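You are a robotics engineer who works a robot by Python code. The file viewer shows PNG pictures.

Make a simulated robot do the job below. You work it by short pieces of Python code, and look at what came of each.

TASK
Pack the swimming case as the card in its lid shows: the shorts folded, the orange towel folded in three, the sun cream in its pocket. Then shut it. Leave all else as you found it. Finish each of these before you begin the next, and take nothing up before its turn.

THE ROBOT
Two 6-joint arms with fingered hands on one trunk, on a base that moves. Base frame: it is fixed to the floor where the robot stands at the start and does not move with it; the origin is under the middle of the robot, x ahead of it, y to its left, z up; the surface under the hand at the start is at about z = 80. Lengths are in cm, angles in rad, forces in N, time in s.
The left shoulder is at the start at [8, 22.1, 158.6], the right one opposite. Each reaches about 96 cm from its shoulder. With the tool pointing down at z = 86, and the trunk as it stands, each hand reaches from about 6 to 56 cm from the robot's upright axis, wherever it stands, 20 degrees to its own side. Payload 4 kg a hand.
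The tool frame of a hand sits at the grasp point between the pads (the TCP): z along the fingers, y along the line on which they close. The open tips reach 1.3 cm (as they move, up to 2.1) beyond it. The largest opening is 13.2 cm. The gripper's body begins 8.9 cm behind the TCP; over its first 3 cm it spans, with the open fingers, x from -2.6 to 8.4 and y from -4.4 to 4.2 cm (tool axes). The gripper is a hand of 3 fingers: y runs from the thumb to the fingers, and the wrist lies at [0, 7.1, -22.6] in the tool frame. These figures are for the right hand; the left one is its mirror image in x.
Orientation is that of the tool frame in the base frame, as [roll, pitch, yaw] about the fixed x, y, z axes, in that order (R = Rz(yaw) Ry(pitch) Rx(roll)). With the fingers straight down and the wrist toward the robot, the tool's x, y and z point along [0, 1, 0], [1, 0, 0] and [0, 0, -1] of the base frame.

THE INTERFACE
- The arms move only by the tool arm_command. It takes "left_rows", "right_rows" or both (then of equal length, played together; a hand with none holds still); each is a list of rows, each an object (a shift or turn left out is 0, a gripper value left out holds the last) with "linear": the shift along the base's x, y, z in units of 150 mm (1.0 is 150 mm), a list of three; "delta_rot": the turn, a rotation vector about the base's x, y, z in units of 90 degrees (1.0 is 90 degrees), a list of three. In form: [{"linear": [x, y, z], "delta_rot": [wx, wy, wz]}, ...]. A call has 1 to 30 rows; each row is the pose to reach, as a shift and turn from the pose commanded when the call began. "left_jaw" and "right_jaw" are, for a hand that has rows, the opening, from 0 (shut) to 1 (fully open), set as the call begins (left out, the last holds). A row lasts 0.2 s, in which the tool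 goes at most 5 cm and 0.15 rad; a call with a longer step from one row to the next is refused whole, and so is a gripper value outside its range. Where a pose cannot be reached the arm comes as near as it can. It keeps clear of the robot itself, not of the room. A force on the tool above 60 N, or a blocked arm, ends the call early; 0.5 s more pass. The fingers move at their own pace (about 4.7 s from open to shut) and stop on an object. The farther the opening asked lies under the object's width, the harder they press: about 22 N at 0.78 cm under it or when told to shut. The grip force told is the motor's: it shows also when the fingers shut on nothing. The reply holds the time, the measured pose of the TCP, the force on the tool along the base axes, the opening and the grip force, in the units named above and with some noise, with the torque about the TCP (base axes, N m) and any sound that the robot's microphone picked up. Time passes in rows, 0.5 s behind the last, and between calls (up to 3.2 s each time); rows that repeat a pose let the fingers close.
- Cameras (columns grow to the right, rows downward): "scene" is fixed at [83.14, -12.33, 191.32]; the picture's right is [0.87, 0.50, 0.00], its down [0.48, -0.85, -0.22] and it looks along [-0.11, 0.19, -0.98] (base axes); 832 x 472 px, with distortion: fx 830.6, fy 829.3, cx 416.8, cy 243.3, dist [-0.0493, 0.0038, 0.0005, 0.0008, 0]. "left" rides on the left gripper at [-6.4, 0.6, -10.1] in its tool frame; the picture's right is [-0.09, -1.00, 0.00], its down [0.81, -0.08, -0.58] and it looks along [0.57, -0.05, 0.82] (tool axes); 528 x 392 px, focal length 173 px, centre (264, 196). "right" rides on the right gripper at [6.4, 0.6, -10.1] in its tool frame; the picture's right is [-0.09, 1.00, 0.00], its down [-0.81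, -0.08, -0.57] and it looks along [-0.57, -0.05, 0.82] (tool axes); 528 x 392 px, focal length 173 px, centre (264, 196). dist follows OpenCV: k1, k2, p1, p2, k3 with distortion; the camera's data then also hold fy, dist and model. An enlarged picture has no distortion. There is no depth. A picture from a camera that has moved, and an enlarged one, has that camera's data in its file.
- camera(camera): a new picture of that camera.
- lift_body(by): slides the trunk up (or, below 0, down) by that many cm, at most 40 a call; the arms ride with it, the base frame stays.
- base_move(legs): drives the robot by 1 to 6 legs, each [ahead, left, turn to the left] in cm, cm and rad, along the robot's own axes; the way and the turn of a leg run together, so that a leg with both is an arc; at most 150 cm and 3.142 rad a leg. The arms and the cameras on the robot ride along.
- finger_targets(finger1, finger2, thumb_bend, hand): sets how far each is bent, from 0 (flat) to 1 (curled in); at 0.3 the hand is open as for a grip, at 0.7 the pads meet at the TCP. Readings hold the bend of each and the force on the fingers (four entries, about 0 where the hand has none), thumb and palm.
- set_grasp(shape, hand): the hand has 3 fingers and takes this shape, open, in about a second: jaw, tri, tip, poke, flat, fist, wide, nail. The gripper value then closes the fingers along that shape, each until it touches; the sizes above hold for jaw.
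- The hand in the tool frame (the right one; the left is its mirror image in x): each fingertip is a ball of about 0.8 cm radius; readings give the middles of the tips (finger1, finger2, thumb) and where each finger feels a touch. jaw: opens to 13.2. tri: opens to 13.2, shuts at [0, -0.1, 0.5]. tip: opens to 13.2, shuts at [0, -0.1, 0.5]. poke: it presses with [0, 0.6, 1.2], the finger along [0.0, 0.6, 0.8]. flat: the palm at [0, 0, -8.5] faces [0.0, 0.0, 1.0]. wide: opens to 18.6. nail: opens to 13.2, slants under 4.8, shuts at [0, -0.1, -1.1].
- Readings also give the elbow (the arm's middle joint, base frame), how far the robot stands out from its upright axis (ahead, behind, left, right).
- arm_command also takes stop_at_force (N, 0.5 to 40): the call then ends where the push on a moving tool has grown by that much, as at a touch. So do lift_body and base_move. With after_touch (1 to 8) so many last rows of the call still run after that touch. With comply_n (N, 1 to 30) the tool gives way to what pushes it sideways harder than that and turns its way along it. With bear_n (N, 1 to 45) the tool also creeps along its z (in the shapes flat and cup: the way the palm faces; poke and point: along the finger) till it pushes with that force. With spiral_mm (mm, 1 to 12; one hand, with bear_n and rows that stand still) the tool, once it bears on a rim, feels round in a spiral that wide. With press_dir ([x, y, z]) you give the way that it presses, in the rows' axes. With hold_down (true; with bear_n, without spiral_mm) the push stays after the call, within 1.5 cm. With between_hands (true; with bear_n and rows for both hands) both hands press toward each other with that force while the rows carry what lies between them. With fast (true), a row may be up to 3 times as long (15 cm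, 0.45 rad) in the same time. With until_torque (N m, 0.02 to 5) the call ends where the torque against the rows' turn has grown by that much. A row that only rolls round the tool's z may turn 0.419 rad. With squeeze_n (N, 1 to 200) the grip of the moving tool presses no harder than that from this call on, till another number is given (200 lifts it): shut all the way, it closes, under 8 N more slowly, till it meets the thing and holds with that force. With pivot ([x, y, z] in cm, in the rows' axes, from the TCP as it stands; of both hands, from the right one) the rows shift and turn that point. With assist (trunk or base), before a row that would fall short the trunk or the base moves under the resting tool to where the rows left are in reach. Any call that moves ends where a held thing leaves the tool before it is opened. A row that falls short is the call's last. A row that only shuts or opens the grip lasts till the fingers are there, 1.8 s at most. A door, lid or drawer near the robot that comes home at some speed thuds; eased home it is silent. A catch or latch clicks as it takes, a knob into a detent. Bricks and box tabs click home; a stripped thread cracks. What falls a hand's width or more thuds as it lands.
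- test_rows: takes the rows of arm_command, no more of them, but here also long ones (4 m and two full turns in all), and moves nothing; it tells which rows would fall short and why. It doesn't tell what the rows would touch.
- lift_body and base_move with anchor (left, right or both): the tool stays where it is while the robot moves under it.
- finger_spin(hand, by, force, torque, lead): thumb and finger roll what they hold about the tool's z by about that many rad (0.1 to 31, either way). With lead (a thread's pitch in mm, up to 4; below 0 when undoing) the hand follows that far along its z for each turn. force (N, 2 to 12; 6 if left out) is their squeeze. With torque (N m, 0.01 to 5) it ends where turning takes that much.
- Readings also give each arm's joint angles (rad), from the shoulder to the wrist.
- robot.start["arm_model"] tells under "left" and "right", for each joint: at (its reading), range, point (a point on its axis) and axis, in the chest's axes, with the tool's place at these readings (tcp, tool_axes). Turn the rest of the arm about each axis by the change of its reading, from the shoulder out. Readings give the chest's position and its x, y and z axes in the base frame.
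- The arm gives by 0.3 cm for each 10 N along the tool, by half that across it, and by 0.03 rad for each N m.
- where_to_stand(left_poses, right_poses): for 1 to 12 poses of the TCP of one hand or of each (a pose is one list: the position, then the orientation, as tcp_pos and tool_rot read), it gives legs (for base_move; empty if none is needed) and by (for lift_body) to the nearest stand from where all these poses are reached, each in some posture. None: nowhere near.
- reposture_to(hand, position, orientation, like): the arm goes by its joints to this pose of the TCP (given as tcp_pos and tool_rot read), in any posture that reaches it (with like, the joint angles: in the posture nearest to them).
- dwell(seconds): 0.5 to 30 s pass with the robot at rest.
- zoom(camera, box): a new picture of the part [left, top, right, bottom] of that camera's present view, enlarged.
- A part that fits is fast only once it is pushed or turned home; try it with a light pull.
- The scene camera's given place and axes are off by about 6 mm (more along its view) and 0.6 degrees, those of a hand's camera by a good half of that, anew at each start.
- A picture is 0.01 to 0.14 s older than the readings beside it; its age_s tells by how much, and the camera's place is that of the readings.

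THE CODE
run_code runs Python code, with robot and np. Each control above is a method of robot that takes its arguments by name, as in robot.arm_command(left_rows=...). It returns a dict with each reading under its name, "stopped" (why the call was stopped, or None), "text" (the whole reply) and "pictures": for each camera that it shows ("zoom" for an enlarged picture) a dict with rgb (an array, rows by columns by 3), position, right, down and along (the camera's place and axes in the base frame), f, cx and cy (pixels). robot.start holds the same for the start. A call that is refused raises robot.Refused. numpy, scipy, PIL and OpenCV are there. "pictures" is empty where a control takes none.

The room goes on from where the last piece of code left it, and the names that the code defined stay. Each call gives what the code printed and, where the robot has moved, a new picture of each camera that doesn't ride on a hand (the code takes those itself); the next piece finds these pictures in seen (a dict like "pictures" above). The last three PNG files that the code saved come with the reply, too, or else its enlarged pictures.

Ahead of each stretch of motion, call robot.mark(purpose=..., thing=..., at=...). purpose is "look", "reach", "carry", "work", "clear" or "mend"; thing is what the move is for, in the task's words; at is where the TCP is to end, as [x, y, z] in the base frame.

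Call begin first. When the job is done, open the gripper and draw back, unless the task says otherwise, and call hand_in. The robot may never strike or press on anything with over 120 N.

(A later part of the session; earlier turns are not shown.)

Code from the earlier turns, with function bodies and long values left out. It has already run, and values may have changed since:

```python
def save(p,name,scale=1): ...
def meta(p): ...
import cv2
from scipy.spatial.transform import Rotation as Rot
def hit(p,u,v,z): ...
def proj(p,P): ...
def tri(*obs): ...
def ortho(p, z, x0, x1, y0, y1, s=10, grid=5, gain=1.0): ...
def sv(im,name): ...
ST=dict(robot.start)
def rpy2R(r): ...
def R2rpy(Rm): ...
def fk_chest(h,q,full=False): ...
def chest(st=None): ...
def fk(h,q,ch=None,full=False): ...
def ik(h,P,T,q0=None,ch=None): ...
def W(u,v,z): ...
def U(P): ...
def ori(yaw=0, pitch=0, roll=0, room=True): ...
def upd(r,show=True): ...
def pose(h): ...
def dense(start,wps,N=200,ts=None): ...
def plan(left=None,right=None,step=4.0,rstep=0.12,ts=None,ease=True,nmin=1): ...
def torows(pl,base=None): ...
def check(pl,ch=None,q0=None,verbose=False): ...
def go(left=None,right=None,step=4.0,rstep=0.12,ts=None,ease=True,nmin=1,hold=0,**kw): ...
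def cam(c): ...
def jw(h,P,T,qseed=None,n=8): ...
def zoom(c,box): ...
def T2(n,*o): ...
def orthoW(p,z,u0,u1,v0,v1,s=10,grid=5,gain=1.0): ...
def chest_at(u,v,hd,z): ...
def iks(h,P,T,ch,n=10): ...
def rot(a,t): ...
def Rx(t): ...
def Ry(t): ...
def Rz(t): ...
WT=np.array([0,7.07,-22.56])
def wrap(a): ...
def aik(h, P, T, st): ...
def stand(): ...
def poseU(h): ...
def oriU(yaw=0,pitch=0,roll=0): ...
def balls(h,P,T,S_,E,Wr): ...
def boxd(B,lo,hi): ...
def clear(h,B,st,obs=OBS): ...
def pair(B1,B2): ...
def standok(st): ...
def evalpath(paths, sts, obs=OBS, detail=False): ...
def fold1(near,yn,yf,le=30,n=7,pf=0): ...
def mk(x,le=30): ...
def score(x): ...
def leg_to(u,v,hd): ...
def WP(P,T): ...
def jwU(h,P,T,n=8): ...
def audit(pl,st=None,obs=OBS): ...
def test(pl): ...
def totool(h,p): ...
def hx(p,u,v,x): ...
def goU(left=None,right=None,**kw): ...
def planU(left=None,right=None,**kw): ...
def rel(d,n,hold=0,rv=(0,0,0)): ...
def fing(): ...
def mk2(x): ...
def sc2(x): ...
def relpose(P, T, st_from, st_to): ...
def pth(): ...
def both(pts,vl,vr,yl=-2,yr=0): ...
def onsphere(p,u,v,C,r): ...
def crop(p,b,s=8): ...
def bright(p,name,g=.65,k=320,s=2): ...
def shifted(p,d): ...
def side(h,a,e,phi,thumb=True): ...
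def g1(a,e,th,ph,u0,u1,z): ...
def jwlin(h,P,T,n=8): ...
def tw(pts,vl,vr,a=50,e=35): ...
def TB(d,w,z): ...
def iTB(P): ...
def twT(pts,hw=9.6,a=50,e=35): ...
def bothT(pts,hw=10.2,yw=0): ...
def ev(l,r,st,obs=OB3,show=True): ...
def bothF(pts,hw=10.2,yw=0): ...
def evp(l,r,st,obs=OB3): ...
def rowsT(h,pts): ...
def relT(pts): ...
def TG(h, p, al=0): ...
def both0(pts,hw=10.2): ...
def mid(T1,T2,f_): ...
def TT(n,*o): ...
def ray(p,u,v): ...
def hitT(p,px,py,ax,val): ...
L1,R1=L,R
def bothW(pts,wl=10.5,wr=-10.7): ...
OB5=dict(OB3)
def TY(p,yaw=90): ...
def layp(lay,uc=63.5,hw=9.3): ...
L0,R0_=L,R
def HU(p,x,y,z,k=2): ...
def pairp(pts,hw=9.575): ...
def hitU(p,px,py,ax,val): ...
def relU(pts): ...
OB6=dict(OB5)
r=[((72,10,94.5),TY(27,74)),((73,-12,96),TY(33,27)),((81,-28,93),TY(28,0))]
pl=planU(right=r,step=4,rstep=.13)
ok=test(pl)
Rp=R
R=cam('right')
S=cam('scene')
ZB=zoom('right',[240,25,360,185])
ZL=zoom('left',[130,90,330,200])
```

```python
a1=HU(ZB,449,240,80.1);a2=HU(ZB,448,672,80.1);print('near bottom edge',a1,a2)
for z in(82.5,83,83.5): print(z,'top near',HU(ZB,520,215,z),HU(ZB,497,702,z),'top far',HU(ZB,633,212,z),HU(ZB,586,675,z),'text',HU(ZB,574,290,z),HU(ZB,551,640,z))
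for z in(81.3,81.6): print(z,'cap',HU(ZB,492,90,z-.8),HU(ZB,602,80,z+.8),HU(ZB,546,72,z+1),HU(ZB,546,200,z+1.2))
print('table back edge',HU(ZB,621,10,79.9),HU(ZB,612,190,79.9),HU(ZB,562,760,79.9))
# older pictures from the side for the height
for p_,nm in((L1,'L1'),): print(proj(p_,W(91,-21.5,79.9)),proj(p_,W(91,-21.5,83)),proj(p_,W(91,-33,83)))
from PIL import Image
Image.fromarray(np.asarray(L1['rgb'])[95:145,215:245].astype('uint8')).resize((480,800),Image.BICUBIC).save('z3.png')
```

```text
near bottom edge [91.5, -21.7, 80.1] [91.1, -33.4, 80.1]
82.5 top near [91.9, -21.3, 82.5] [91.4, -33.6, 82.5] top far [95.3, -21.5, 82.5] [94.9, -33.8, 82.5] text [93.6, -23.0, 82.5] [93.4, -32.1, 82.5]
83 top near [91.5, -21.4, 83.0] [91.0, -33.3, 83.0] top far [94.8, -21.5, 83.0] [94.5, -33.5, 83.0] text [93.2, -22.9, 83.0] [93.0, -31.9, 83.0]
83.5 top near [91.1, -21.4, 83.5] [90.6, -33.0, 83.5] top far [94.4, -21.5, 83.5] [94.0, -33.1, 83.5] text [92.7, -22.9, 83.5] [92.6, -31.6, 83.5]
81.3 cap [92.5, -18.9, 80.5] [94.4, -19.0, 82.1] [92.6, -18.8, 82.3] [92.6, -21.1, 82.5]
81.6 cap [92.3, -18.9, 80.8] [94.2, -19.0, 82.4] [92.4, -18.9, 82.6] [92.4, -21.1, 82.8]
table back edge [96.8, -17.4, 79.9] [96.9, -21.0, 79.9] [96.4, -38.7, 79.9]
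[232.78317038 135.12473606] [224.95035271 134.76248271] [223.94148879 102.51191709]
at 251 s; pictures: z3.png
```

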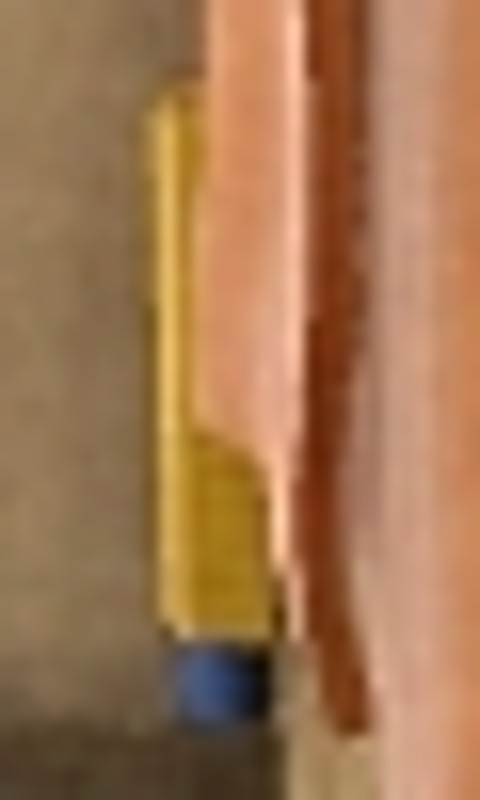

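```python
T2('wall spot',(ZB,829/2,532/2),(L1,421/2,226/2))
T2('wall spot',(ZB,829/2,532/2),(L0,0,0)) if False else None
print('spot on u=96.7',hitU(ZB,829/2,532/2,0,96.7),hitU(L1,421/2,226/2,0,96.7))
T2('cap top',(ZB,546/2,72/2),(L1,215+215/16,95+725/16))
# pocket from the last right-hand picture over the towel and the scene
print(U(Rp['position']))
for z in(83.5,84,84.5): print(z,'pdiv top',HU(Rp,474,385,z),HU(Rp,590,366,z),HU(Rp,742,335,z),HU(Rp,742,341,z))
print('pdiv floor',HU(Rp,712,314,80.6),HU(Rp,520,343,80.6))
print('back wall floor',HU(Rp,485,418,80.6),HU(Rp,590,399,80.6),HU(Rp,0,520,80.6),'rim',HU(Rp,480,495,87.3),HU(Rp,0,610,87.3),'div end',HU(Rp,479,476,86))
from PIL import Image
Image.fromarray(np.clip(np.asarray(Rp['rgb'])[140:270,215:400]*1.8,0,255).astype('uint8')).resize((185*6,130*6),Image.BICUBIC).save('z3.png')
bright(zoom('scene',[430,160,590,330]),'z2.png')
```

```text
wall spot [ 96.8 -28.3  88.5] [0.06, 0.06]
spot on u=96.7 [ 96.7        -28.31583848  88.66412732] [ 96.7        -28.27339468  88.4903417 ]
cap top [ 93.1 -18.7  81.7] [0.01, 0.01]
[ 66.29157085  16.63791257 101.91      ]
83.5 pdiv top [78.0, 16.0, 83.5] [78.2, 23.6, 83.5] [78.1, 34.5, 83.5] [78.6, 34.6, 83.5]
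84 pdiv top [77.7, 16.0, 84.0] [77.9, 23.4, 84.0] [77.8, 34.0, 84.0] [78.2, 34.1, 84.0]
84.5 pdiv top [77.4, 16.0, 84.5] [77.6, 23.2, 84.5] [77.4, 33.5, 84.5] [77.9, 33.7, 84.5]
pdiv floor [77.6, 34.2, 80.6] [77.2, 19.6, 80.6]
back wall floor [83.0, 16.2, 80.6] [83.2, 24.7, 80.6] [83.3, -16.6, 80.6] rim [83.6, 15.0, 87.3] [84.1, -11.3, 87.3] div end [83.4, 15.1, 86.0]
at 251 s; pictures: z3.png, z2.png
```

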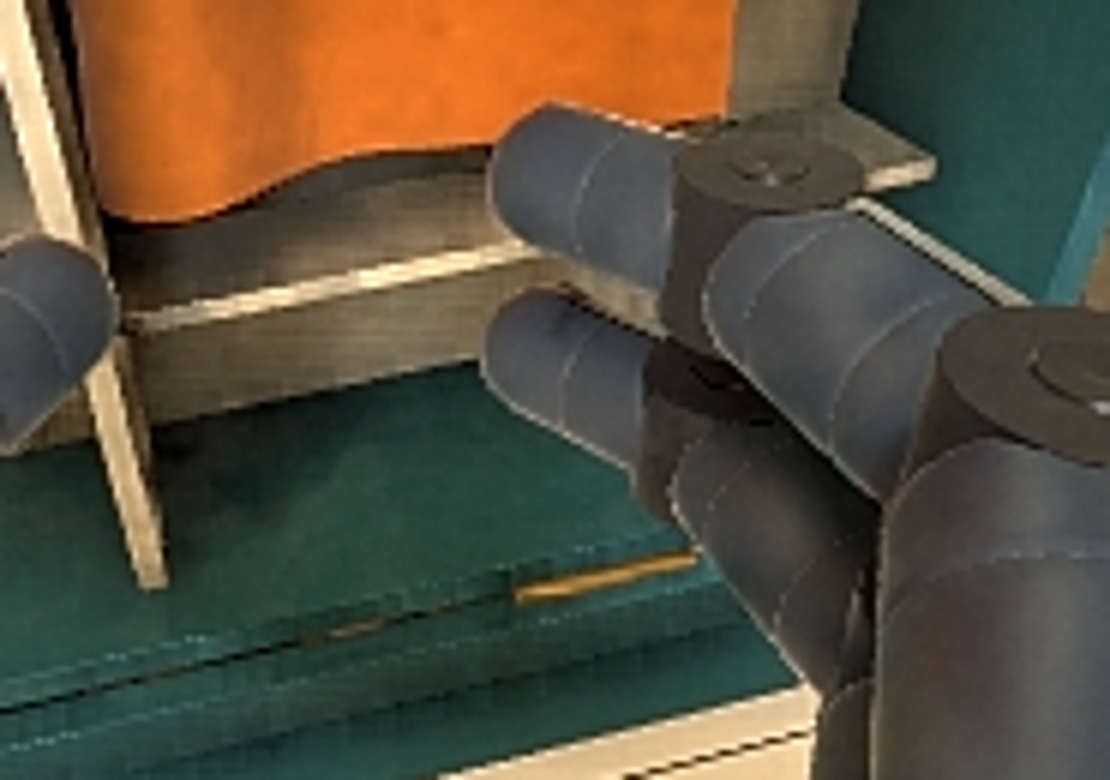

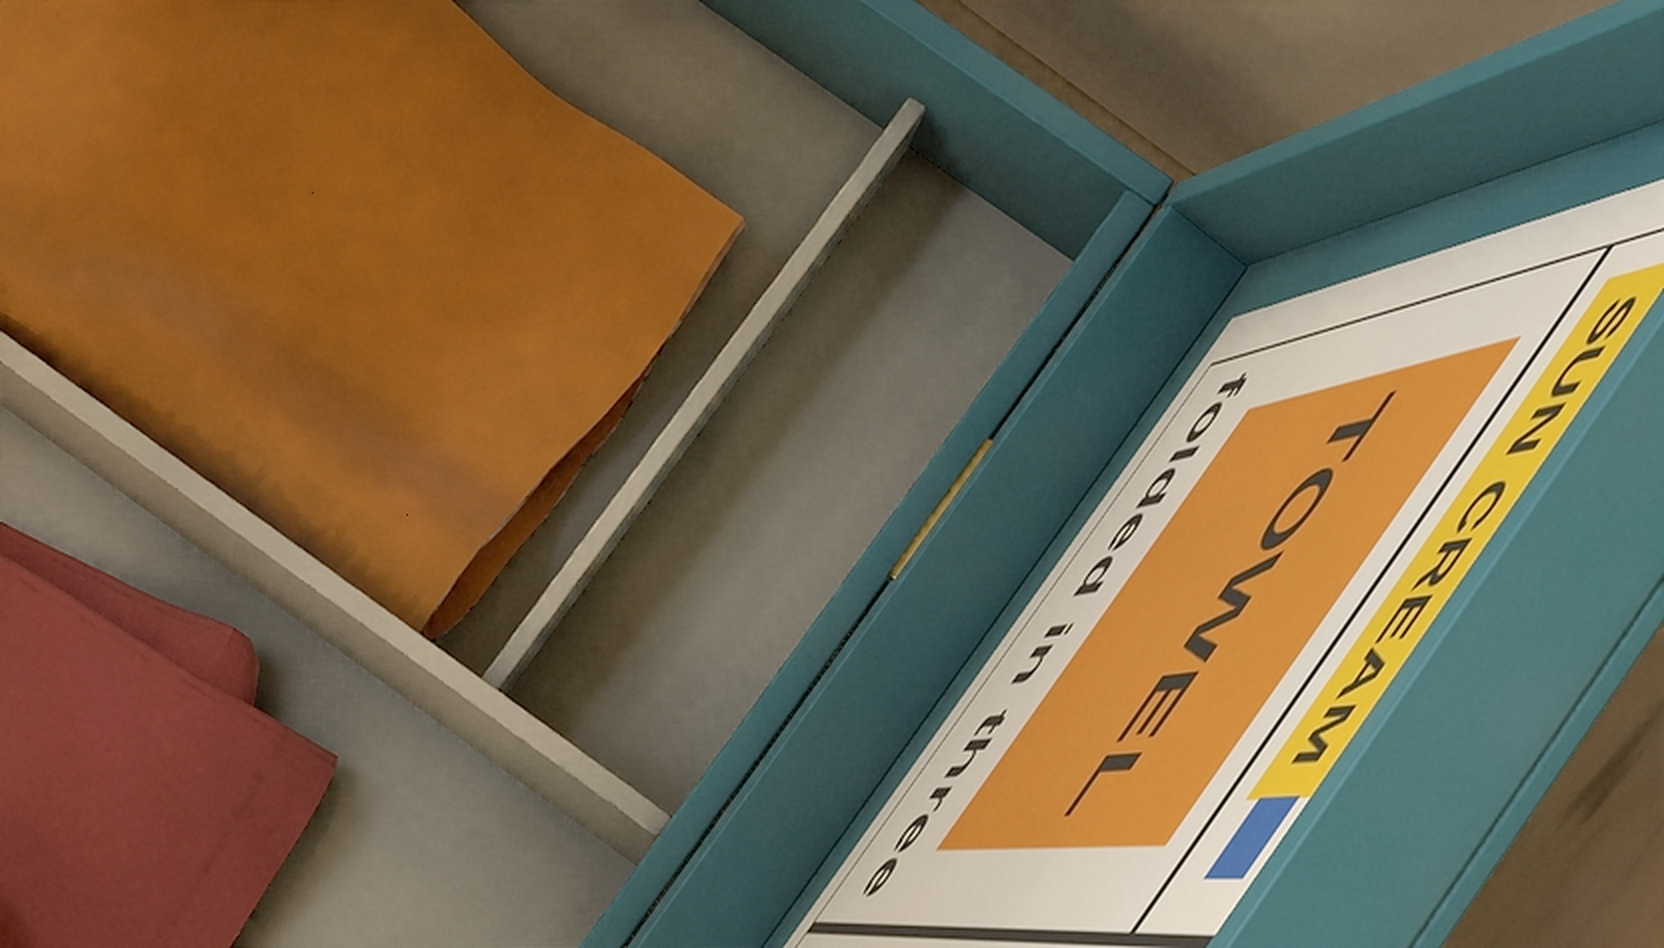

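```python
P,T=pose('right')
def toolpt(p,px,py,xval):
    o,d=ray(p,px,py);o=T.T@(o-P);d=T.T@d;return (o+d*(xval-o[0])/d[0]).round(1)
print('finger knuckle centre/outer',toolpt(R,826/2,408/2,2.2),toolpt(R,888/2,430/2,2.2),'distal joint',toolpt(R,716/2,337/2,2.1),toolpt(R,750/2,342/2,2.1),'thumb knuckle',toolpt(R,256/2,490/2,1.0),toolpt(R,202/2,516/2,1.0))
print(ST['right_fingertips'])
OB7=dict(OB6);OB7.update({'back':((96.7,-200,0),(200,200,300)),'lid1':((84.3,-19.4,87),(90.2,34.5,97)),'lid2':((86,-19.4,97),(92.3,34.5,109)),'lid3':((88,-19.4,109),(94.5,34.5,123)),'caseR':((48,-19.5,70),(84.3,-18.4,87.4))});OB7.pop('cream')
# rail from the pictures
T2('post front corner',(L1,231/2,228/2),(Rp,0,0)) if False else None
def tcp_for(tip,Tm,off): return np.array(tip,float)-Tm@np.array(off,float)
Tp=TY(20,-2);Pp=tcp_for((94.0,-30.9,83.7),Tp,(0,3.5,.5));print(Pp)
def evr(r,obs=OB7,st=None):
    st=st or stand()
    for P_,T_ in r:
        jm,cl,br=evalpath({'right':[(np.array(P_,float),T_)],'left':[poseU('left')]},[st],obs,True)
        print(np.round(P_,1),round(jm,2),{k:round(float(v),1) for k,v in cl.items() if v<4 and k[0]!='l'},br['right'][0])
Tplace=Rx(np.radians(28))@TY(0,180) if 'Rx' in globals() else None
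def Rx_(a): return Rot.from_euler('x',a,degrees=True).as_matrix()
Tplace=Rx_(28)@TY(0,180);print(Tplace.round(2))
evr([(Pp+[0,0,2],Tp),(Pp,Tp),(Pp+[-10,-3,0],Tp),((83,-33.9,82.5),TY(4,-2)),((80,-33.5,86.5),TY(13,5)),((76,-31,92),TY(22,20)),((74,-15,95),TY(20,60)),((76,5,97),Rx_(8)@TY(8,115)),((79,22,97),Rx_(20)@TY(0,165)),((80.5,28.5,95),Tplace),((80.5,27.1,88.4),Tplace)])
```

```text
finger knuckle centre/outer [ 2.2  5.6 -5.2] [ 2.2  6.2 -5.8] distal joint [ 2.1  5.1 -2. ] [ 2.1  5.8 -2.4] thumb knuckle [ 1.  -5.7 -5.2] [ 1.  -6.5 -5.8]
[[1.27, 3.76, 0.51], [-1.2, 3.73, 0.54], [-0.02, -3.87, 0.41]]
[ 90.54217345 -30.77925004  82.97277581]
[[-0.   -1.   -0.  ]
 [-0.88  0.    0.47]
 [-0.47  0.   -0.88]]
[ 90.5 -30.8  85. ] 0.32 {'rback': 2.4, 'rlid1': 2.6, 'rlid2': 3.1, 'rpost': -0.2, 'rrail': 0.3} [0.94, 0.37, 0.0, 0.96, -0.07, -1.67, -0.2]
[ 90.5 -30.8  83. ] 0.32 {'rback': 2.4, 'rlid1': 2.6, 'rpost': 1.2, 'rrail': 1.5} [0.94, 0.4, 0.0, 0.85, -0.07, -1.59, -0.2]
[ 80.5 -33.8  83. ] 0.31 {} [1.07, 0.11, 0.0, 1.25, -0.12, -1.69, -0.34]
[ 83.  -33.9  82.5] 0.2 {'rback': 3.4, 'rpost': 2.8, 'rrail': 2.5} [1.01, 0.42, 0.0, 0.78, -0.17, -1.81, -0.27]
[ 80.  -33.5  86.5] 0.12 {'rpost': 2.8, 'rrail': 2.1} [1.04, 0.14, 0.0, 1.32, -0.2, -1.89, -0.46]
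[ 76 -31  92] 0.12 {} [1.07, -0.09, 0.0, 1.74, -0.22, -1.89, -0.77]
[ 74 -15  95] 0.07 {} [0.6, -0.17, 0.0, 1.91, -0.3, -1.93, -1.04]
[76  5 97] 0.21 {} [0.06, 0.07, 0.0, 1.72, -0.45, -1.8, -1.45]
[79 22 97] 0.32 {'rlid1': 3.0, 'rlid2': 2.5} [-0.16, 0.22, 0.0, 1.47, -0.45, -1.17, -1.84]
[80.5 28.5 95. ] 0.32 {'rlid1': 0.4, 'rlid2': 0.9} [-0.16, 0.29, 0.0, 1.26, -0.36, -0.79, -1.95]
[80.5 27.1 88.4] 0.32 {'rcaseB': 1.0, 'rlid1': -0.8, 'rlid2': 1.0, 'rpdiv': 2.8} [-0.15, 0.31, 0.0, 1.04, -0.44, -0.59, -1.85]
at 251 s; pictures: none, as the robot has not moved
```

```python
Image.fromarray(np.asarray(L1['rgb'])[85:130,100:160].astype('uint8')).resize((960,720),Image.BICUBIC).save('z3.png')
Image.fromarray(np.asarray(R1['rgb'])[85:130,375:435].astype('uint8')).resize((960,720),Image.BICUBIC).save('z2.png')
print(U(L1['position']),U(R1['position']))
print('post base',[hitU(L1,x/2,y/2,0,96.8).round(1) for x,y in[(277,221),(278,231),(252,220)]])
```

```text
[ 17.93867806 -40.59431401  81.91      ] [ 17.66979758 -48.24795388  82.        ]
post base [array([ 96.8, -27.4, 114.5]), array([ 96.8, -25.7, 114.8]), array([ 96.8, -27.3, 118.6])]
at 251 s; pictures: z3.png, z2.png
```

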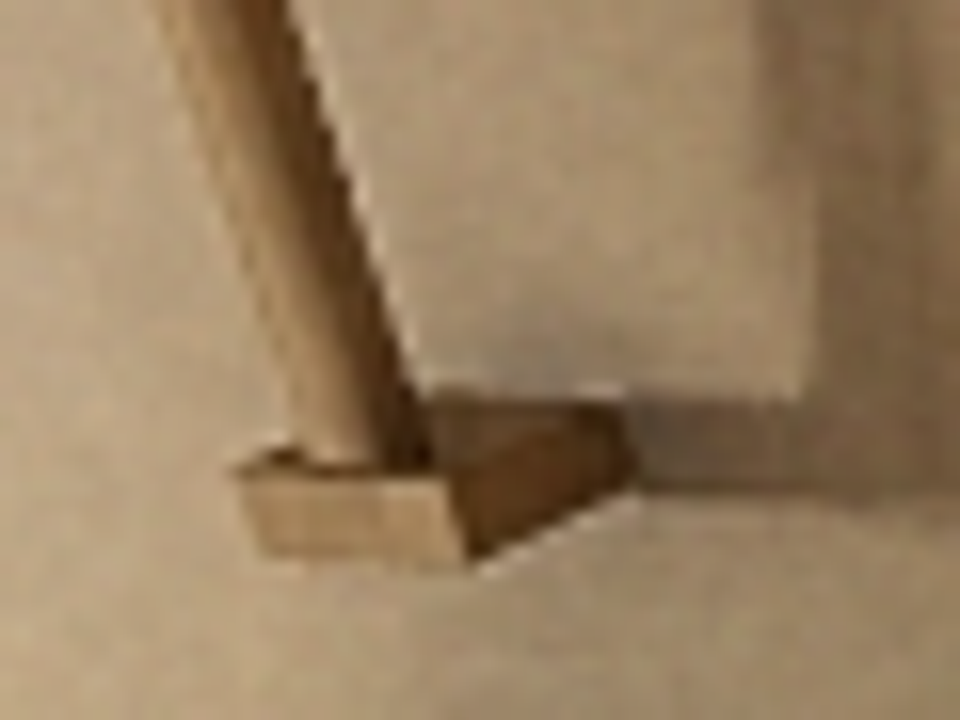

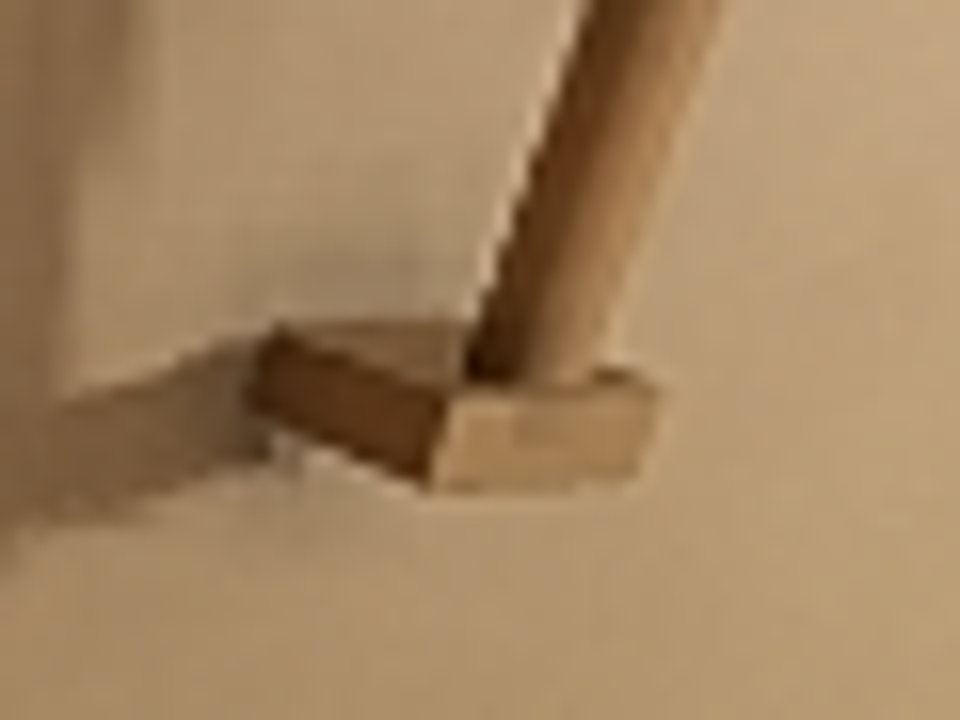

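```python
def px1(x,y): return 100+x/16-.5,85+y/16-.5
def px2(x,y): return 375+x/16-.5,85+y/16-.5
b0=hitU(L1,*px1(615,398),0,96.8);b1=hitU(L1,*px1(642,490),0,96.8);print('base low corners',b0.round(1),b1.round(1))
f0=hitU(L1,*px1(447,478),2,b0[2]);f1=hitU(L1,*px1(476,568),2,b1[2]);print('front low corners',f0.round(1),f1.round(1),'front top',hitU(L1,*px1(230,467),0,f0[0]).round(1))
print('rail under/over',hitU(L1,*px1(435,460),1,f0[1]).round(1),hitU(L1,*px1(435,460),0,89).round(1),hitU(L1,*px1(298,445),0,88).round(1))
b0=hitU(R1,*px2(275,325),0,95.5);print(b0.round(1),hitU(R1,*px2(455,395),2,b0[2]).round(1))
# wrist housing in the scene picture of the left arm
P,T=pose('left');Wr=P+T@WT;print('left wrist',U(Wr).round(1),proj(S,Wr),'cm per px',np.linalg.norm(Wr-S['position'])/830)
im=np.clip(np.asarray(S['rgb'])*1.8,0,255).astype('uint8').copy();c=proj(S,Wr);cv2.circle(im,(int(c[0]),int(c[1])),int(4.8*830/((Wr-S['position'])@S['along'])),(255,0,0),1)
Image.fromarray(im[0:200,180:380]).resize((800,800),Image.BICUBIC).save('z3.png')
```

```text
base low corners [ 96.8 -27.8 114.6] [ 96.8 -25.8 114.5]
front low corners [ 88.1 -27.4 114.6] [ 88.1 -25.7 114.5] front top [ 88.1 -27.4 118.5]
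rail under/over [ 89.9 -27.4 115.5] [ 89.  -27.6 115.1] [ 88.  -27.9 117.1]
[ 95.5 -64.4 114.9] [ 86.6 -64.1 114.9]
left wrist [ 53.7  20.2 115.4] [307.826361    56.29312115] cm per px 0.10228248118804395
at 251 s; pictures: z3.png
```

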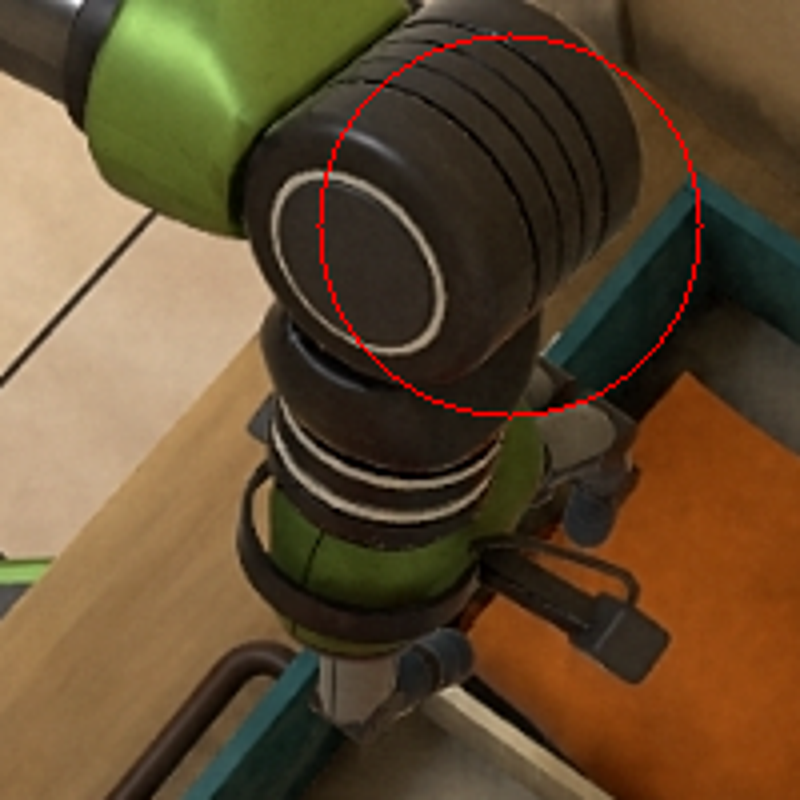

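```python
OB7.update({'post':((88,-28,114.4),(97,-25.5,118.6)),'rail':((88.2,-65,115.2),(91,-27,117.8))})
r=[((82.5,-29.8,88.5),TY(25,-1)),((85.5,-30.6,85.6),TY(22,-2)),(Pp+[0,0,1.0],Tp)]
pl=planU(right=r,step=2.5,rstep=.1);audit(pl,obs=OB7);ok=test(pl)
robot.mark(purpose='reach',thing='sun cream: fingertips on its top',at=W(*Pp).round(1).tolist())
if ok: r_=goU(right=r,step=2.5,rstep=.1,right_jaw=5.3/13.2)
Rq=R;R=cam('right');bright(R,'r.png');print(ST['right_fingertips'])
```

```text
rows 7 joint margin 0.15 {'rback': 2.4, 'rcaseB': 5.6, 'rlid1': 2.5, 'rlid2': 3.5, 'rlid3': 5.8, 'rpost': 1.4, 'rrail': 1.9, 'lcaseF': 4.6, 'ldiv': 5.2, 'lbody': 5.1}
in reach
t=253.3 stopped=None
 left uvz=[53.51 17.95 91.85] F=[1.1, -1.5, 1.2] w=4.28 gf=0.0 q=[-0.57  0.07  0.    1.56  0.49 -1.69  1.5 ]
 right uvz=[ 90.42 -30.72  83.99] F=[-1.3, 0.6, 0.2] w=5.33 gf=0.0 q=[ 0.94  0.39  0.    0.9  -0.07 -1.63 -0.2 ]
 right joints allow a turn about the tool's z of: [3.142, -2.618]
[[1.19, 3.36, 0.54], [-1.22, 3.38, 0.55], [0.07, -3.59, 0.49]]
at 253 s; pictures: scene, r.png
```

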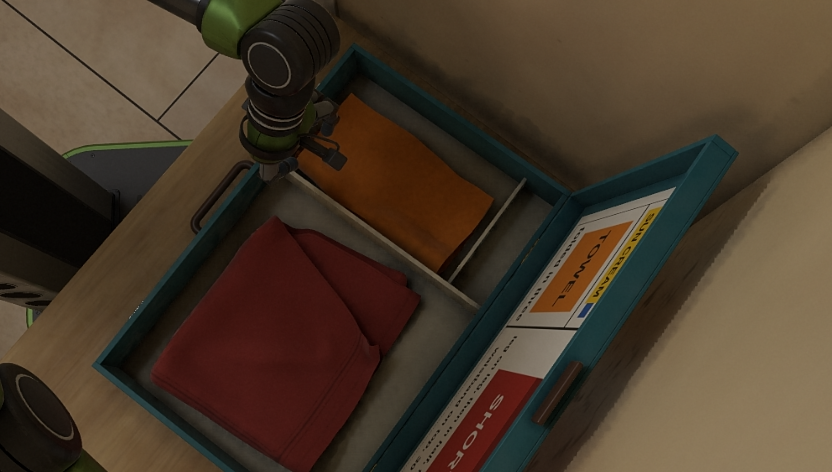

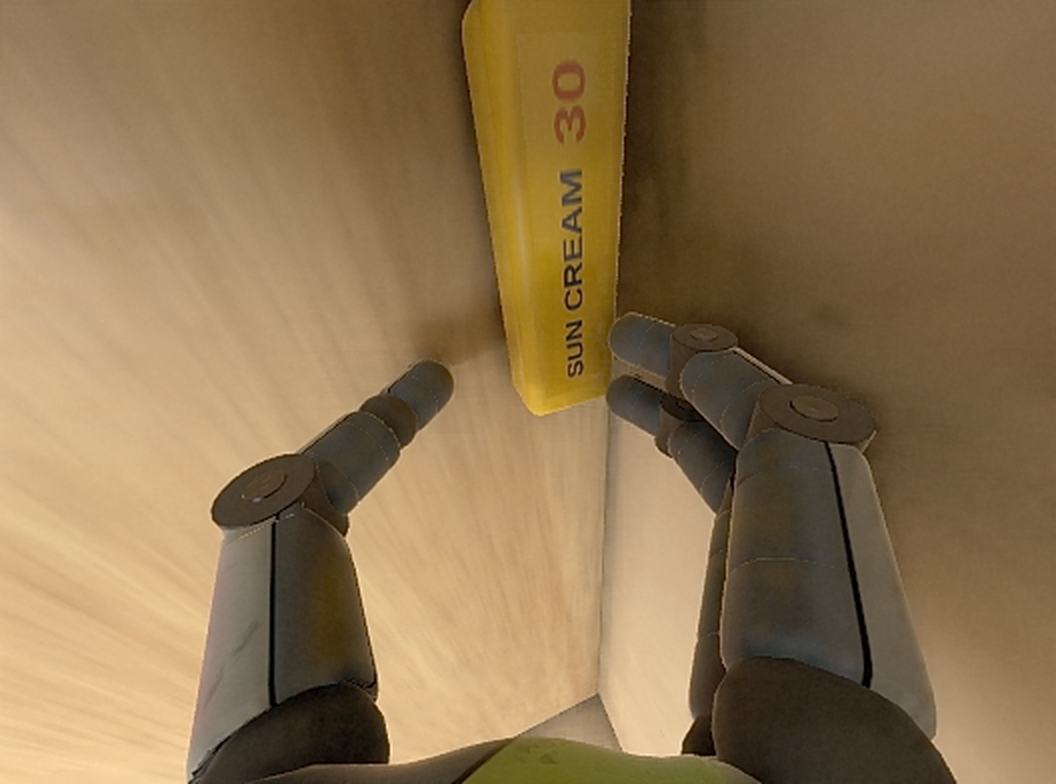

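```python
T2('0 top',(ZB,576/2,281/2),(R,569/2,59/2));T2('S bottom',(ZB,551/2,643/2),(R,575/2,377/2));T2('M',(ZB,566/2,386/2),(R,571/2,170/2))
T2('corner',(ZB,497/2,702/2),(R,540/2,416/2))
P,T=poseU('right');print([(P+T@np.array(t)).round(1) for t in ST['right_fingertips']])
for z in(82.5,82.8): print(z,'far edge',HU(R,631,10,z),HU(R,616,310,z))
print('near bottom',HU(R,463,40,80.1),HU(R,513,380,80.1),'wall',HU(R,607,420,79.9))
```

```text
0 top [ 92.8 -22.7  83.5] [0.03, 0.03]
S bottom [ 92.5 -31.6  83.6] [0.02, 0.02]
M [ 92.8 -24.9  83.3] [0.02, 0.02]
corner [ 91.  -33.4  83. ] [0.03, 0.03]
[array([ 93.8, -29.7,  84.6]), array([ 93.7, -32.1,  84.6]), array([ 87.2, -30.5,  82.3])]
82.5 far edge [95.1, -21.7, 82.5] [94.9, -29.9, 82.5]
82.8 far edge [94.9, -21.8, 82.8] [94.7, -29.7, 82.8]
near bottom [91.2, -21.6, 80.1] [90.8, -33.2, 80.1] wall [96.1, -38.1, 79.9]
at 253 s; pictures: none, as the robot has not moved
```

```python
robot.mark(purpose='reach',thing='sun cream: fingertips on its top',at=W(90.2,-30.6,83.2).round(1).tolist())
r_=upd(robot.arm_command(right_rows=relU([(-.15,.1,-.3),(-.2,.1,-.55),(-.2,.1,-.8),(-.2,.1,-1.0),(-.2,.1,-1.2)]),stop_at_force=3.5))
print(ST['right_finger forces']);P,T=poseU('right');print([(P+T@np.array(t)).round(2) for t in ST['right_fingertips']])
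R=cam('right');bright(R,'r.png')
```

```text
t=254.9 stopped=stopped in row 5 (right hand): the force on the tool changed by as much as was asked; the commanded pose now lies on the row's line, as far along as the tool got
 left uvz=[53.58 17.93 91.83] F=[0.7, -1.7, 1.2] w=4.28 gf=0.0 q=[-0.58  0.07  0.    1.56  0.49 -1.69  1.5 ]
 right uvz=[ 90.29 -30.57  83.18] F=[-1.4, 0.9, 2.0] w=5.38 gf=0.0 q=[ 0.94  0.39  0.    0.87 -0.07 -1.6  -0.2 ]
 right_touch: [[1.21, 3.51, 1.45], [-1.1, 3.54, 1.41], -]
 right joints allow a turn about the tool's z of: [3.142, -2.618]
 stopped in row 5 (right hand): the force on the tool changed by as much as was asked; the commanded pose now lies on the row's line, as far along as the tool got
[0.6, 0.5, 0.0, 0.0, 0.1, 0.0]
[array([ 93.77, -29.57,  83.93]), array([ 93.71, -31.87,  83.93]), array([ 87.09, -30.39,  81.49])]
at 255 s; pictures: scene, r.png
```

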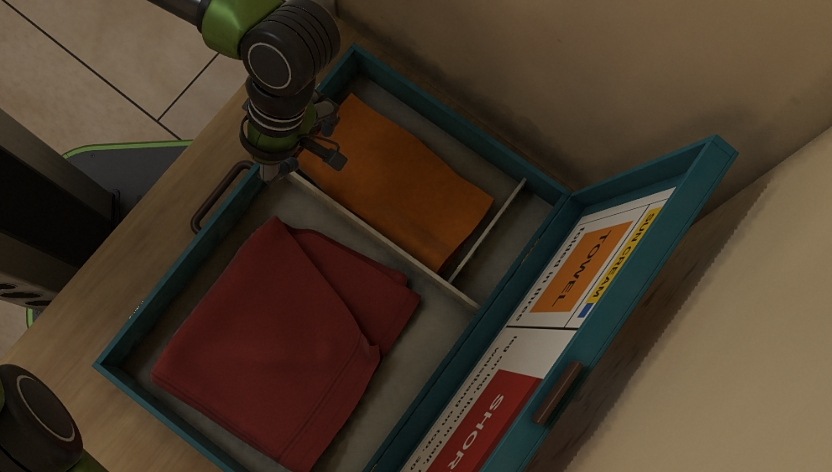

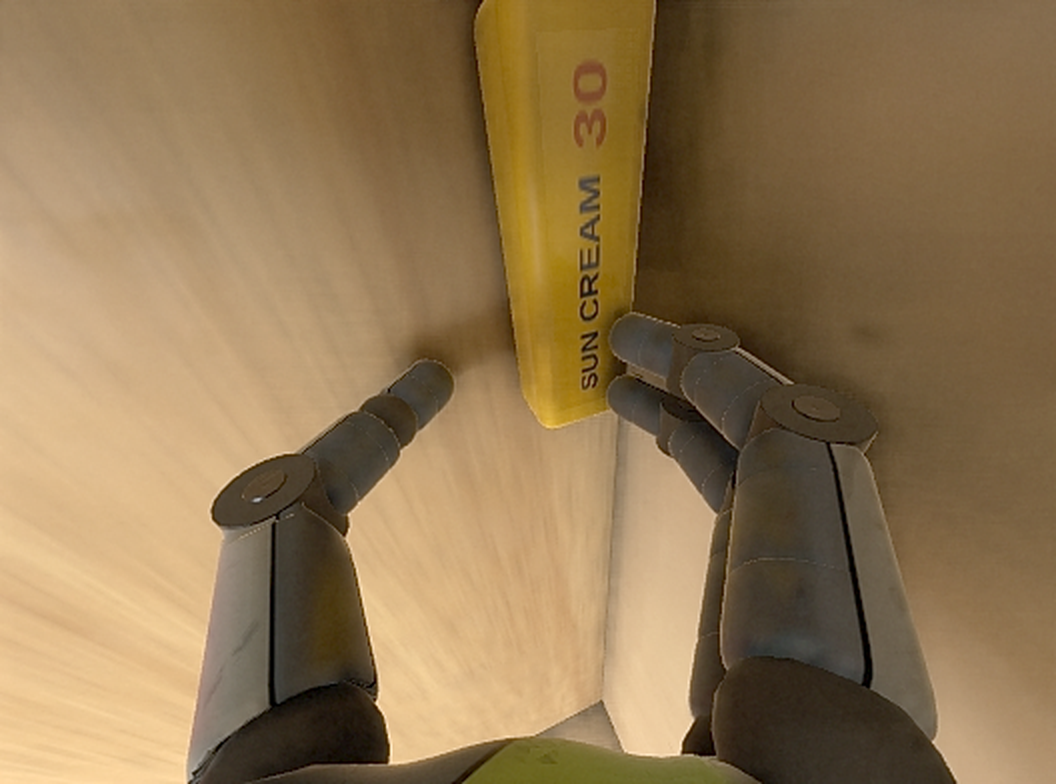

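```python
robot.mark(purpose='work',thing='sun cream: draw it out from the wall',at=W(80.6,-33.8,83.1).round(1).tolist())
fs=[0,0,.04,.13,.26,.4,.54,.68,.82,.94,1]
r_=upd(robot.arm_command(right_rows=relU([(-9.7*f_,-3.2*min(1,f_*1.1),0) for f_ in fs]),bear_n=5,press_dir=[0,0,-1]))
print(ST['right_finger forces']);P,T=poseU('right');print([(P+T@np.array(t)).round(2) for t in ST['right_fingertips']])
R=cam('right');bright(R,'r.png')
```

```text
t=257.8 stopped=None
 left uvz=[53.53 17.95 91.83] F=[1.2, -1.3, 1.2] w=4.28 gf=0.1 q=[-0.58  0.08  0.    1.56  0.49 -1.69  1.5 ]
 right uvz=[ 80.54 -33.79  82.59] F=[-0.1, 1.0, 4.2] w=5.14 gf=0.1 q=[ 1.07  0.13  0.    1.23 -0.12 -1.68 -0.34]
 right_touch: [-, -, [0.11, -3.63, 1.37]]
 right joints allow a turn about the tool's z of: [3.316, -2.443]
[0.1, 0.0, 0.0, 0.0, 3.6, 0.0]
[array([ 84.03, -32.69,  83.27]), array([ 83.92, -35.06,  83.29]), array([ 77.46, -33.67,  81.11])]
at 258 s; pictures: scene, r.png
```

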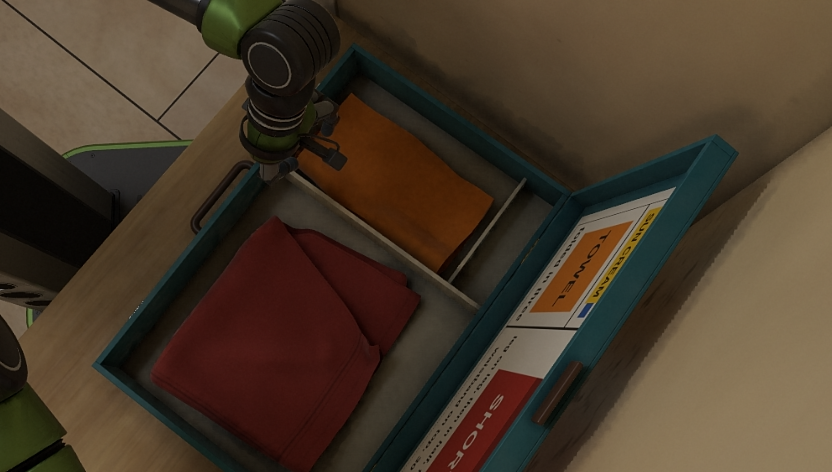

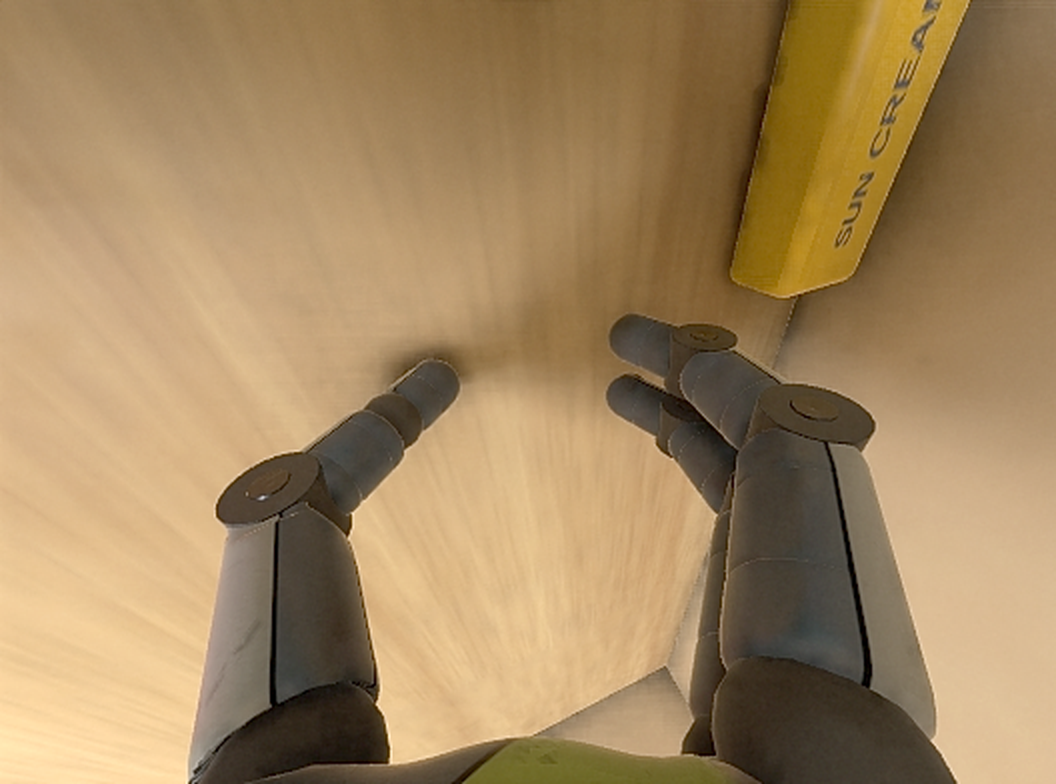

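```python
print('S',HU(R,842,246,83.1),'M-ish',HU(R,915,40,83.1))
print('near bottom',HU(R,789,0,80.4),HU(R,731,275,80.4),'top corner near',HU(R,782,298,82.9),'far',HU(R,853,277,82.9),HU(R,970,0,82.9))
print('wall',HU(R,795,300,80.2),HU(R,775,365,80.2),HU(R,667,667,80.2))
print('before: S',HU(ZB,551,643,83.1),'0',HU(ZB,576,281,83.1),'near bottom',HU(ZB,449,240,80.4),HU(ZB,448,672,80.4),'far',HU(ZB,633,212,82.9),HU(ZB,586,675,82.9),'wall',HU(ZB,612,190,80.2),HU(ZB,562,760,80.2))
```

```text
S [93.5, -31.9, 83.1] M-ish [93.3, -26.3, 83.1]
near bottom [91.3, -24.7, 80.4] [91.3, -33.2, 80.4] top corner near [91.4, -33.5, 82.9] far [95.3, -33.6, 82.9] [95.4, -25.5, 82.9]
wall [96.3, -35.7, 80.2] [96.5, -39.8, 80.2] [95.2, -90.6, 80.2]
before: S [92.9, -31.9, 83.1] 0 [93.1, -22.8, 83.1] near bottom [91.3, -21.7, 80.4] [90.9, -33.3, 80.4] far [94.9, -21.5, 82.9] [94.6, -33.5, 82.9] wall [96.6, -21.0, 80.2] [96.1, -38.5, 80.2]
at 258 s; pictures: none, as the robot has not moved
```

```python
Th=TY(26.5,-1.5)
r=[((84,-32.6,84.2),TY(24,-2)),((89.6,-30.9,84.4),Th),((91.2,-30.7,83.9),Th)]
pl=planU(right=r,step=2.8,rstep=.1);audit(pl,obs=OB7);ok=test(pl)
robot.mark(purpose='mend',thing='sun cream: hook its back edge',at=W(92.3,-30.7,83.05).round(1).tolist())
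if ok:
    r_=goU(right=r,step=2.8,rstep=.1,right_jaw=4.7/13.2)
    r_=goU(right=[((91.9,-30.7,83.45),Th),((92.3,-30.7,83.1),Th)],step=.4,stop_at_force=3.5)
print(ST['right_finger forces']);P,T=poseU('right');print([(P+T@np.array(t)).round(2) for t in ST['right_fingertips']])
R=cam('right');bright(R,'r.png')
```

```text
rows 6 joint margin 0.32 {'rback': 3.3, 'rcaseR': 5.8, 'rcaseB': 5.3, 'rlid1': 2.5, 'rlid2': 3.7, 'rpost': 2.6, 'rrail': 3.0, 'lcaseF': 4.6, 'ldiv': 5.2, 'lbody': 5.1}
in reach
t=259.6 stopped=None
 left uvz=[53.54 17.93 91.84] F=[0.9, -1.7, 1.3] w=4.28 gf=0.1 q=[-0.57  0.07  0.    1.56  0.49 -1.69  1.5 ]
 right uvz=[ 91.18 -30.68  83.73] F=[-1.4, 0.5, 0.9] w=4.68 gf=0.0 q=[ 0.95  0.33  0.    0.98 -0.05 -1.54 -0.22]
 right joints allow a turn about the tool's z of: [3.316, -2.618]
t=261.2 stopped=stopped in row 5 (right hand): the force on the tool changed by as much as was asked; the commanded pose now lies on the row's line, as far along as the tool got
 left uvz=[53.59 17.94 91.83] F=[0.9, -0.9, 1.4] w=4.28 gf=0.1 q=[-0.57  0.07  0.    1.56  0.49 -1.69  1.5 ]
 right uvz=[ 91.97 -30.69  83.32] F=[-3.3, 0.8, -0.2] w=4.64 gf=0.1 q=[ 0.95  0.35  0.    0.93 -0.05 -1.5  -0.22]
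 right_touch: [[1.12, 5.18, -0.8], [-1.15, 5.2, -0.82], -]
 right joints allow a turn about the tool's z of: [3.316, -2.618]
 stopped in row 5 (right hand): the force on the tool changed by as much as was asked; the commanded pose now lies on the row's line, as far along as the tool got
[0.9, 1.3, 0.1, 0.1, 0.1, 0.1]
[array([ 94.9 , -29.5 ,  84.22]), array([ 94.87, -31.91,  84.16]), array([ 89.23, -30.59,  81.6 ])]
at 261 s; pictures: scene, r.png
```

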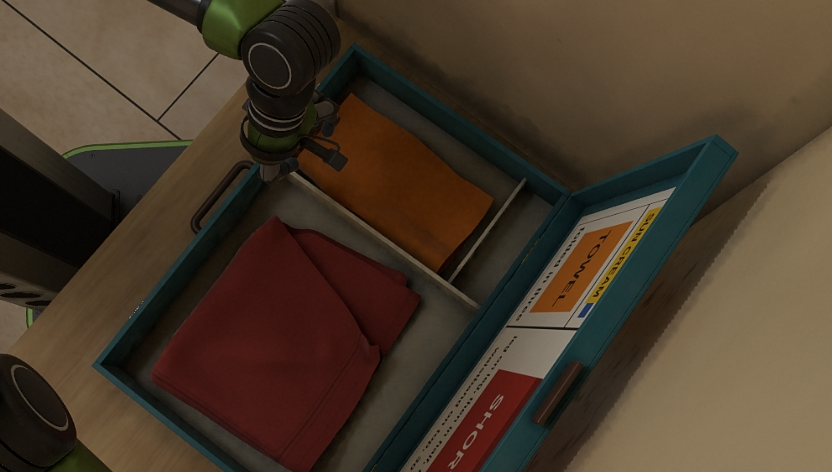

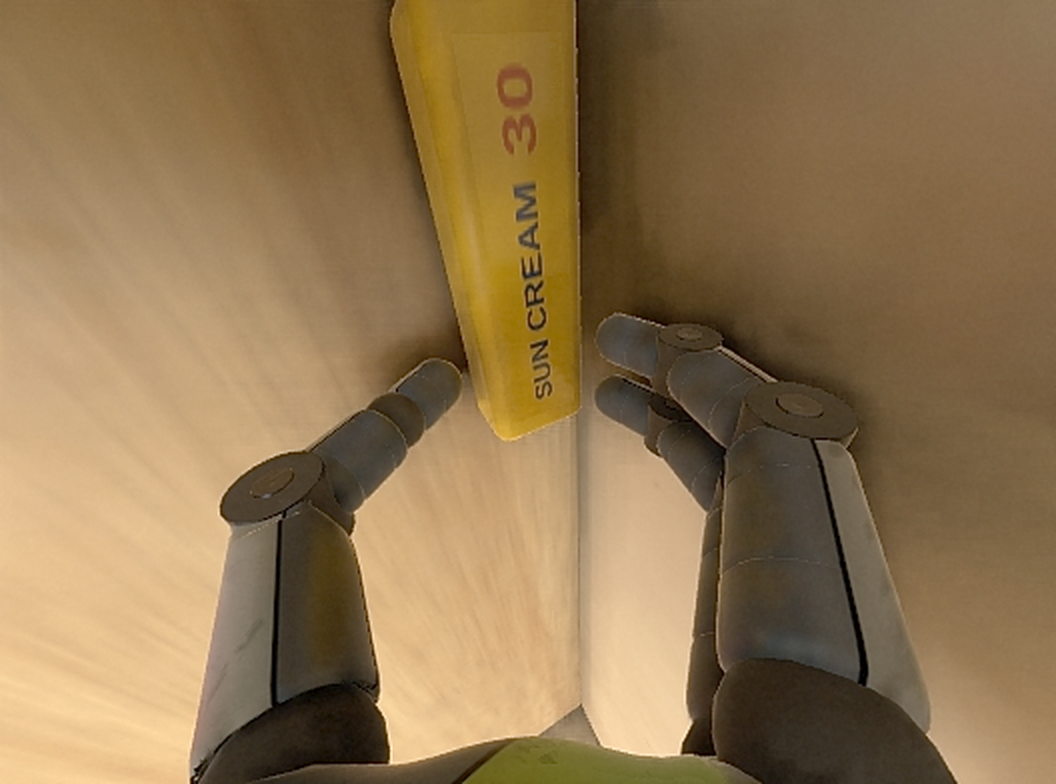

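```python
print('far edge',HU(R,579,300,82.8),HU(R,580,400,82.8),'near',HU(R,470,370,80.4),{k:v for k,v in ST.items() if 'bend' in k})
robot.mark(purpose='mend',thing='sun cream: hook its back edge',at=W(91.95,-30.7,82.8).round(1).tolist())
r_=upd(robot.arm_command(right_rows=relU([(-.05,0,-.2),(-.05,0,-.4),(-.05,0,-.5)]),squeeze_n=9))
print(ST['right_finger forces']);P,T=poseU('right');print([(P+T@np.array(t)).round(2) for t in ST['right_fingertips']],{k:v for k,v in ST.items() if 'bend' in k})
R=cam('right');bright(R,'r.png')
```

```text
far edge [94.6, -28.7, 82.8] [94.5, -33.1, 82.8] near [90.8, -31.4, 80.4] {'left_bend': [0.57, 0.57, 0.57], 'right_bend': [0.57, 0.57, 0.55]}
t=262.5 stopped=None
 left uvz=[53.51 17.94 91.84] F=[1.1, -0.6, 1.3] w=4.28 gf=0.0 q=[-0.58  0.07  0.    1.56  0.49 -1.69  1.5 ]
 right uvz=[ 91.87 -30.69  82.98] F=[-5.0, 1.0, 2.6] w=4.79 gf=0.0 q=[ 0.95  0.36  0.    0.91 -0.05 -1.48 -0.22]
 right_touch: [[1.19, 5.36, -0.76], [-1.23, 5.42, -0.8], -]
 right joints allow a turn about the tool's z of: [3.316, -2.618]
[2.1, 1.9, 0.0, 0.0, 0.0, 0.0]
[array([ 95.05, -29.53,  83.92]), array([ 94.89, -31.92,  83.88]), array([ 89.14, -30.6 ,  81.24])] {'left_bend': [0.57, 0.57, 0.57], 'right_bend': [0.55, 0.55, 0.55]}
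at 263 s; pictures: scene, r.png
```

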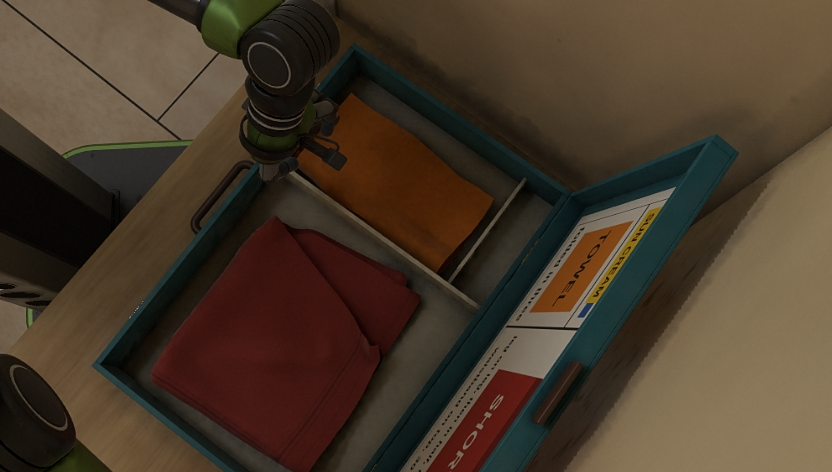

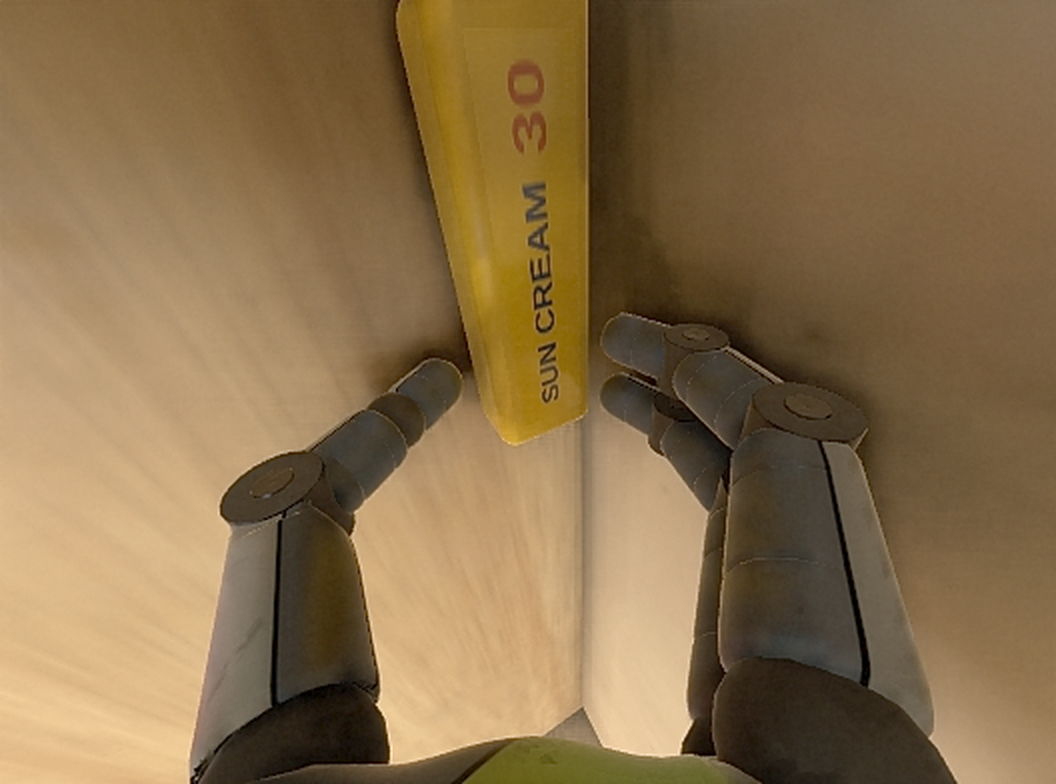

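```python
robot.mark(purpose='reach',thing='sun cream: pinch it by its back edge',at=W(91.8,-30.7,82.55).round(1).tolist())
r_=upd(robot.arm_command(right_rows=relU([(-.05,0,-.15),(-.05,0,-.3),(-.05,0,-.35),(-.05,0,-.35),(-.05,0,-.35)]),right_jaw=0,squeeze_n=9))
print(ST['right_finger forces']);P,T=poseU('right');print([(P+T@np.array(t)).round(2) for t in ST['right_fingertips']],{k:v for k,v in ST.items() if 'bend' in k})
R=cam('right');bright(R,'r.png')
```

```text
t=263.8 stopped=None
 left uvz=[53.53 17.95 91.83] F=[1.1, -1.0, 0.7] w=4.28 gf=0.0 q=[-0.57  0.07  0.    1.56  0.49 -1.69  1.5 ]
 right uvz=[ 92.05 -30.71  82.77] F=[-0.6, 0.2, 4.8] w=3.80 gf=5.3 q=[ 0.95  0.36  0.    0.89 -0.05 -1.47 -0.22]
 left_mean force: [0.91, -1.11, 0.65]
 right_mean force: [-0.71, 0.34, 4.48]
 right_touch: [[1.13, 2.4, 0.77], [-1.16, 2.28, 0.88], [-0.06, -1.88, 0.68]]
 right joints allow a turn about the tool's z of: [3.316, -2.618]
[2.6, 2.9, 0.1, 0.0, 2.7, 0.0]
[array([ 94.83, -29.56,  83.6 ]), array([ 94.72, -31.92,  83.62]), array([ 89.96, -30.69,  81.26])] {'left_bend': [0.57, 0.57, 0.57], 'right_bend': [0.58, 0.58, 0.59]}
at 264 s; pictures: scene, r.png
```

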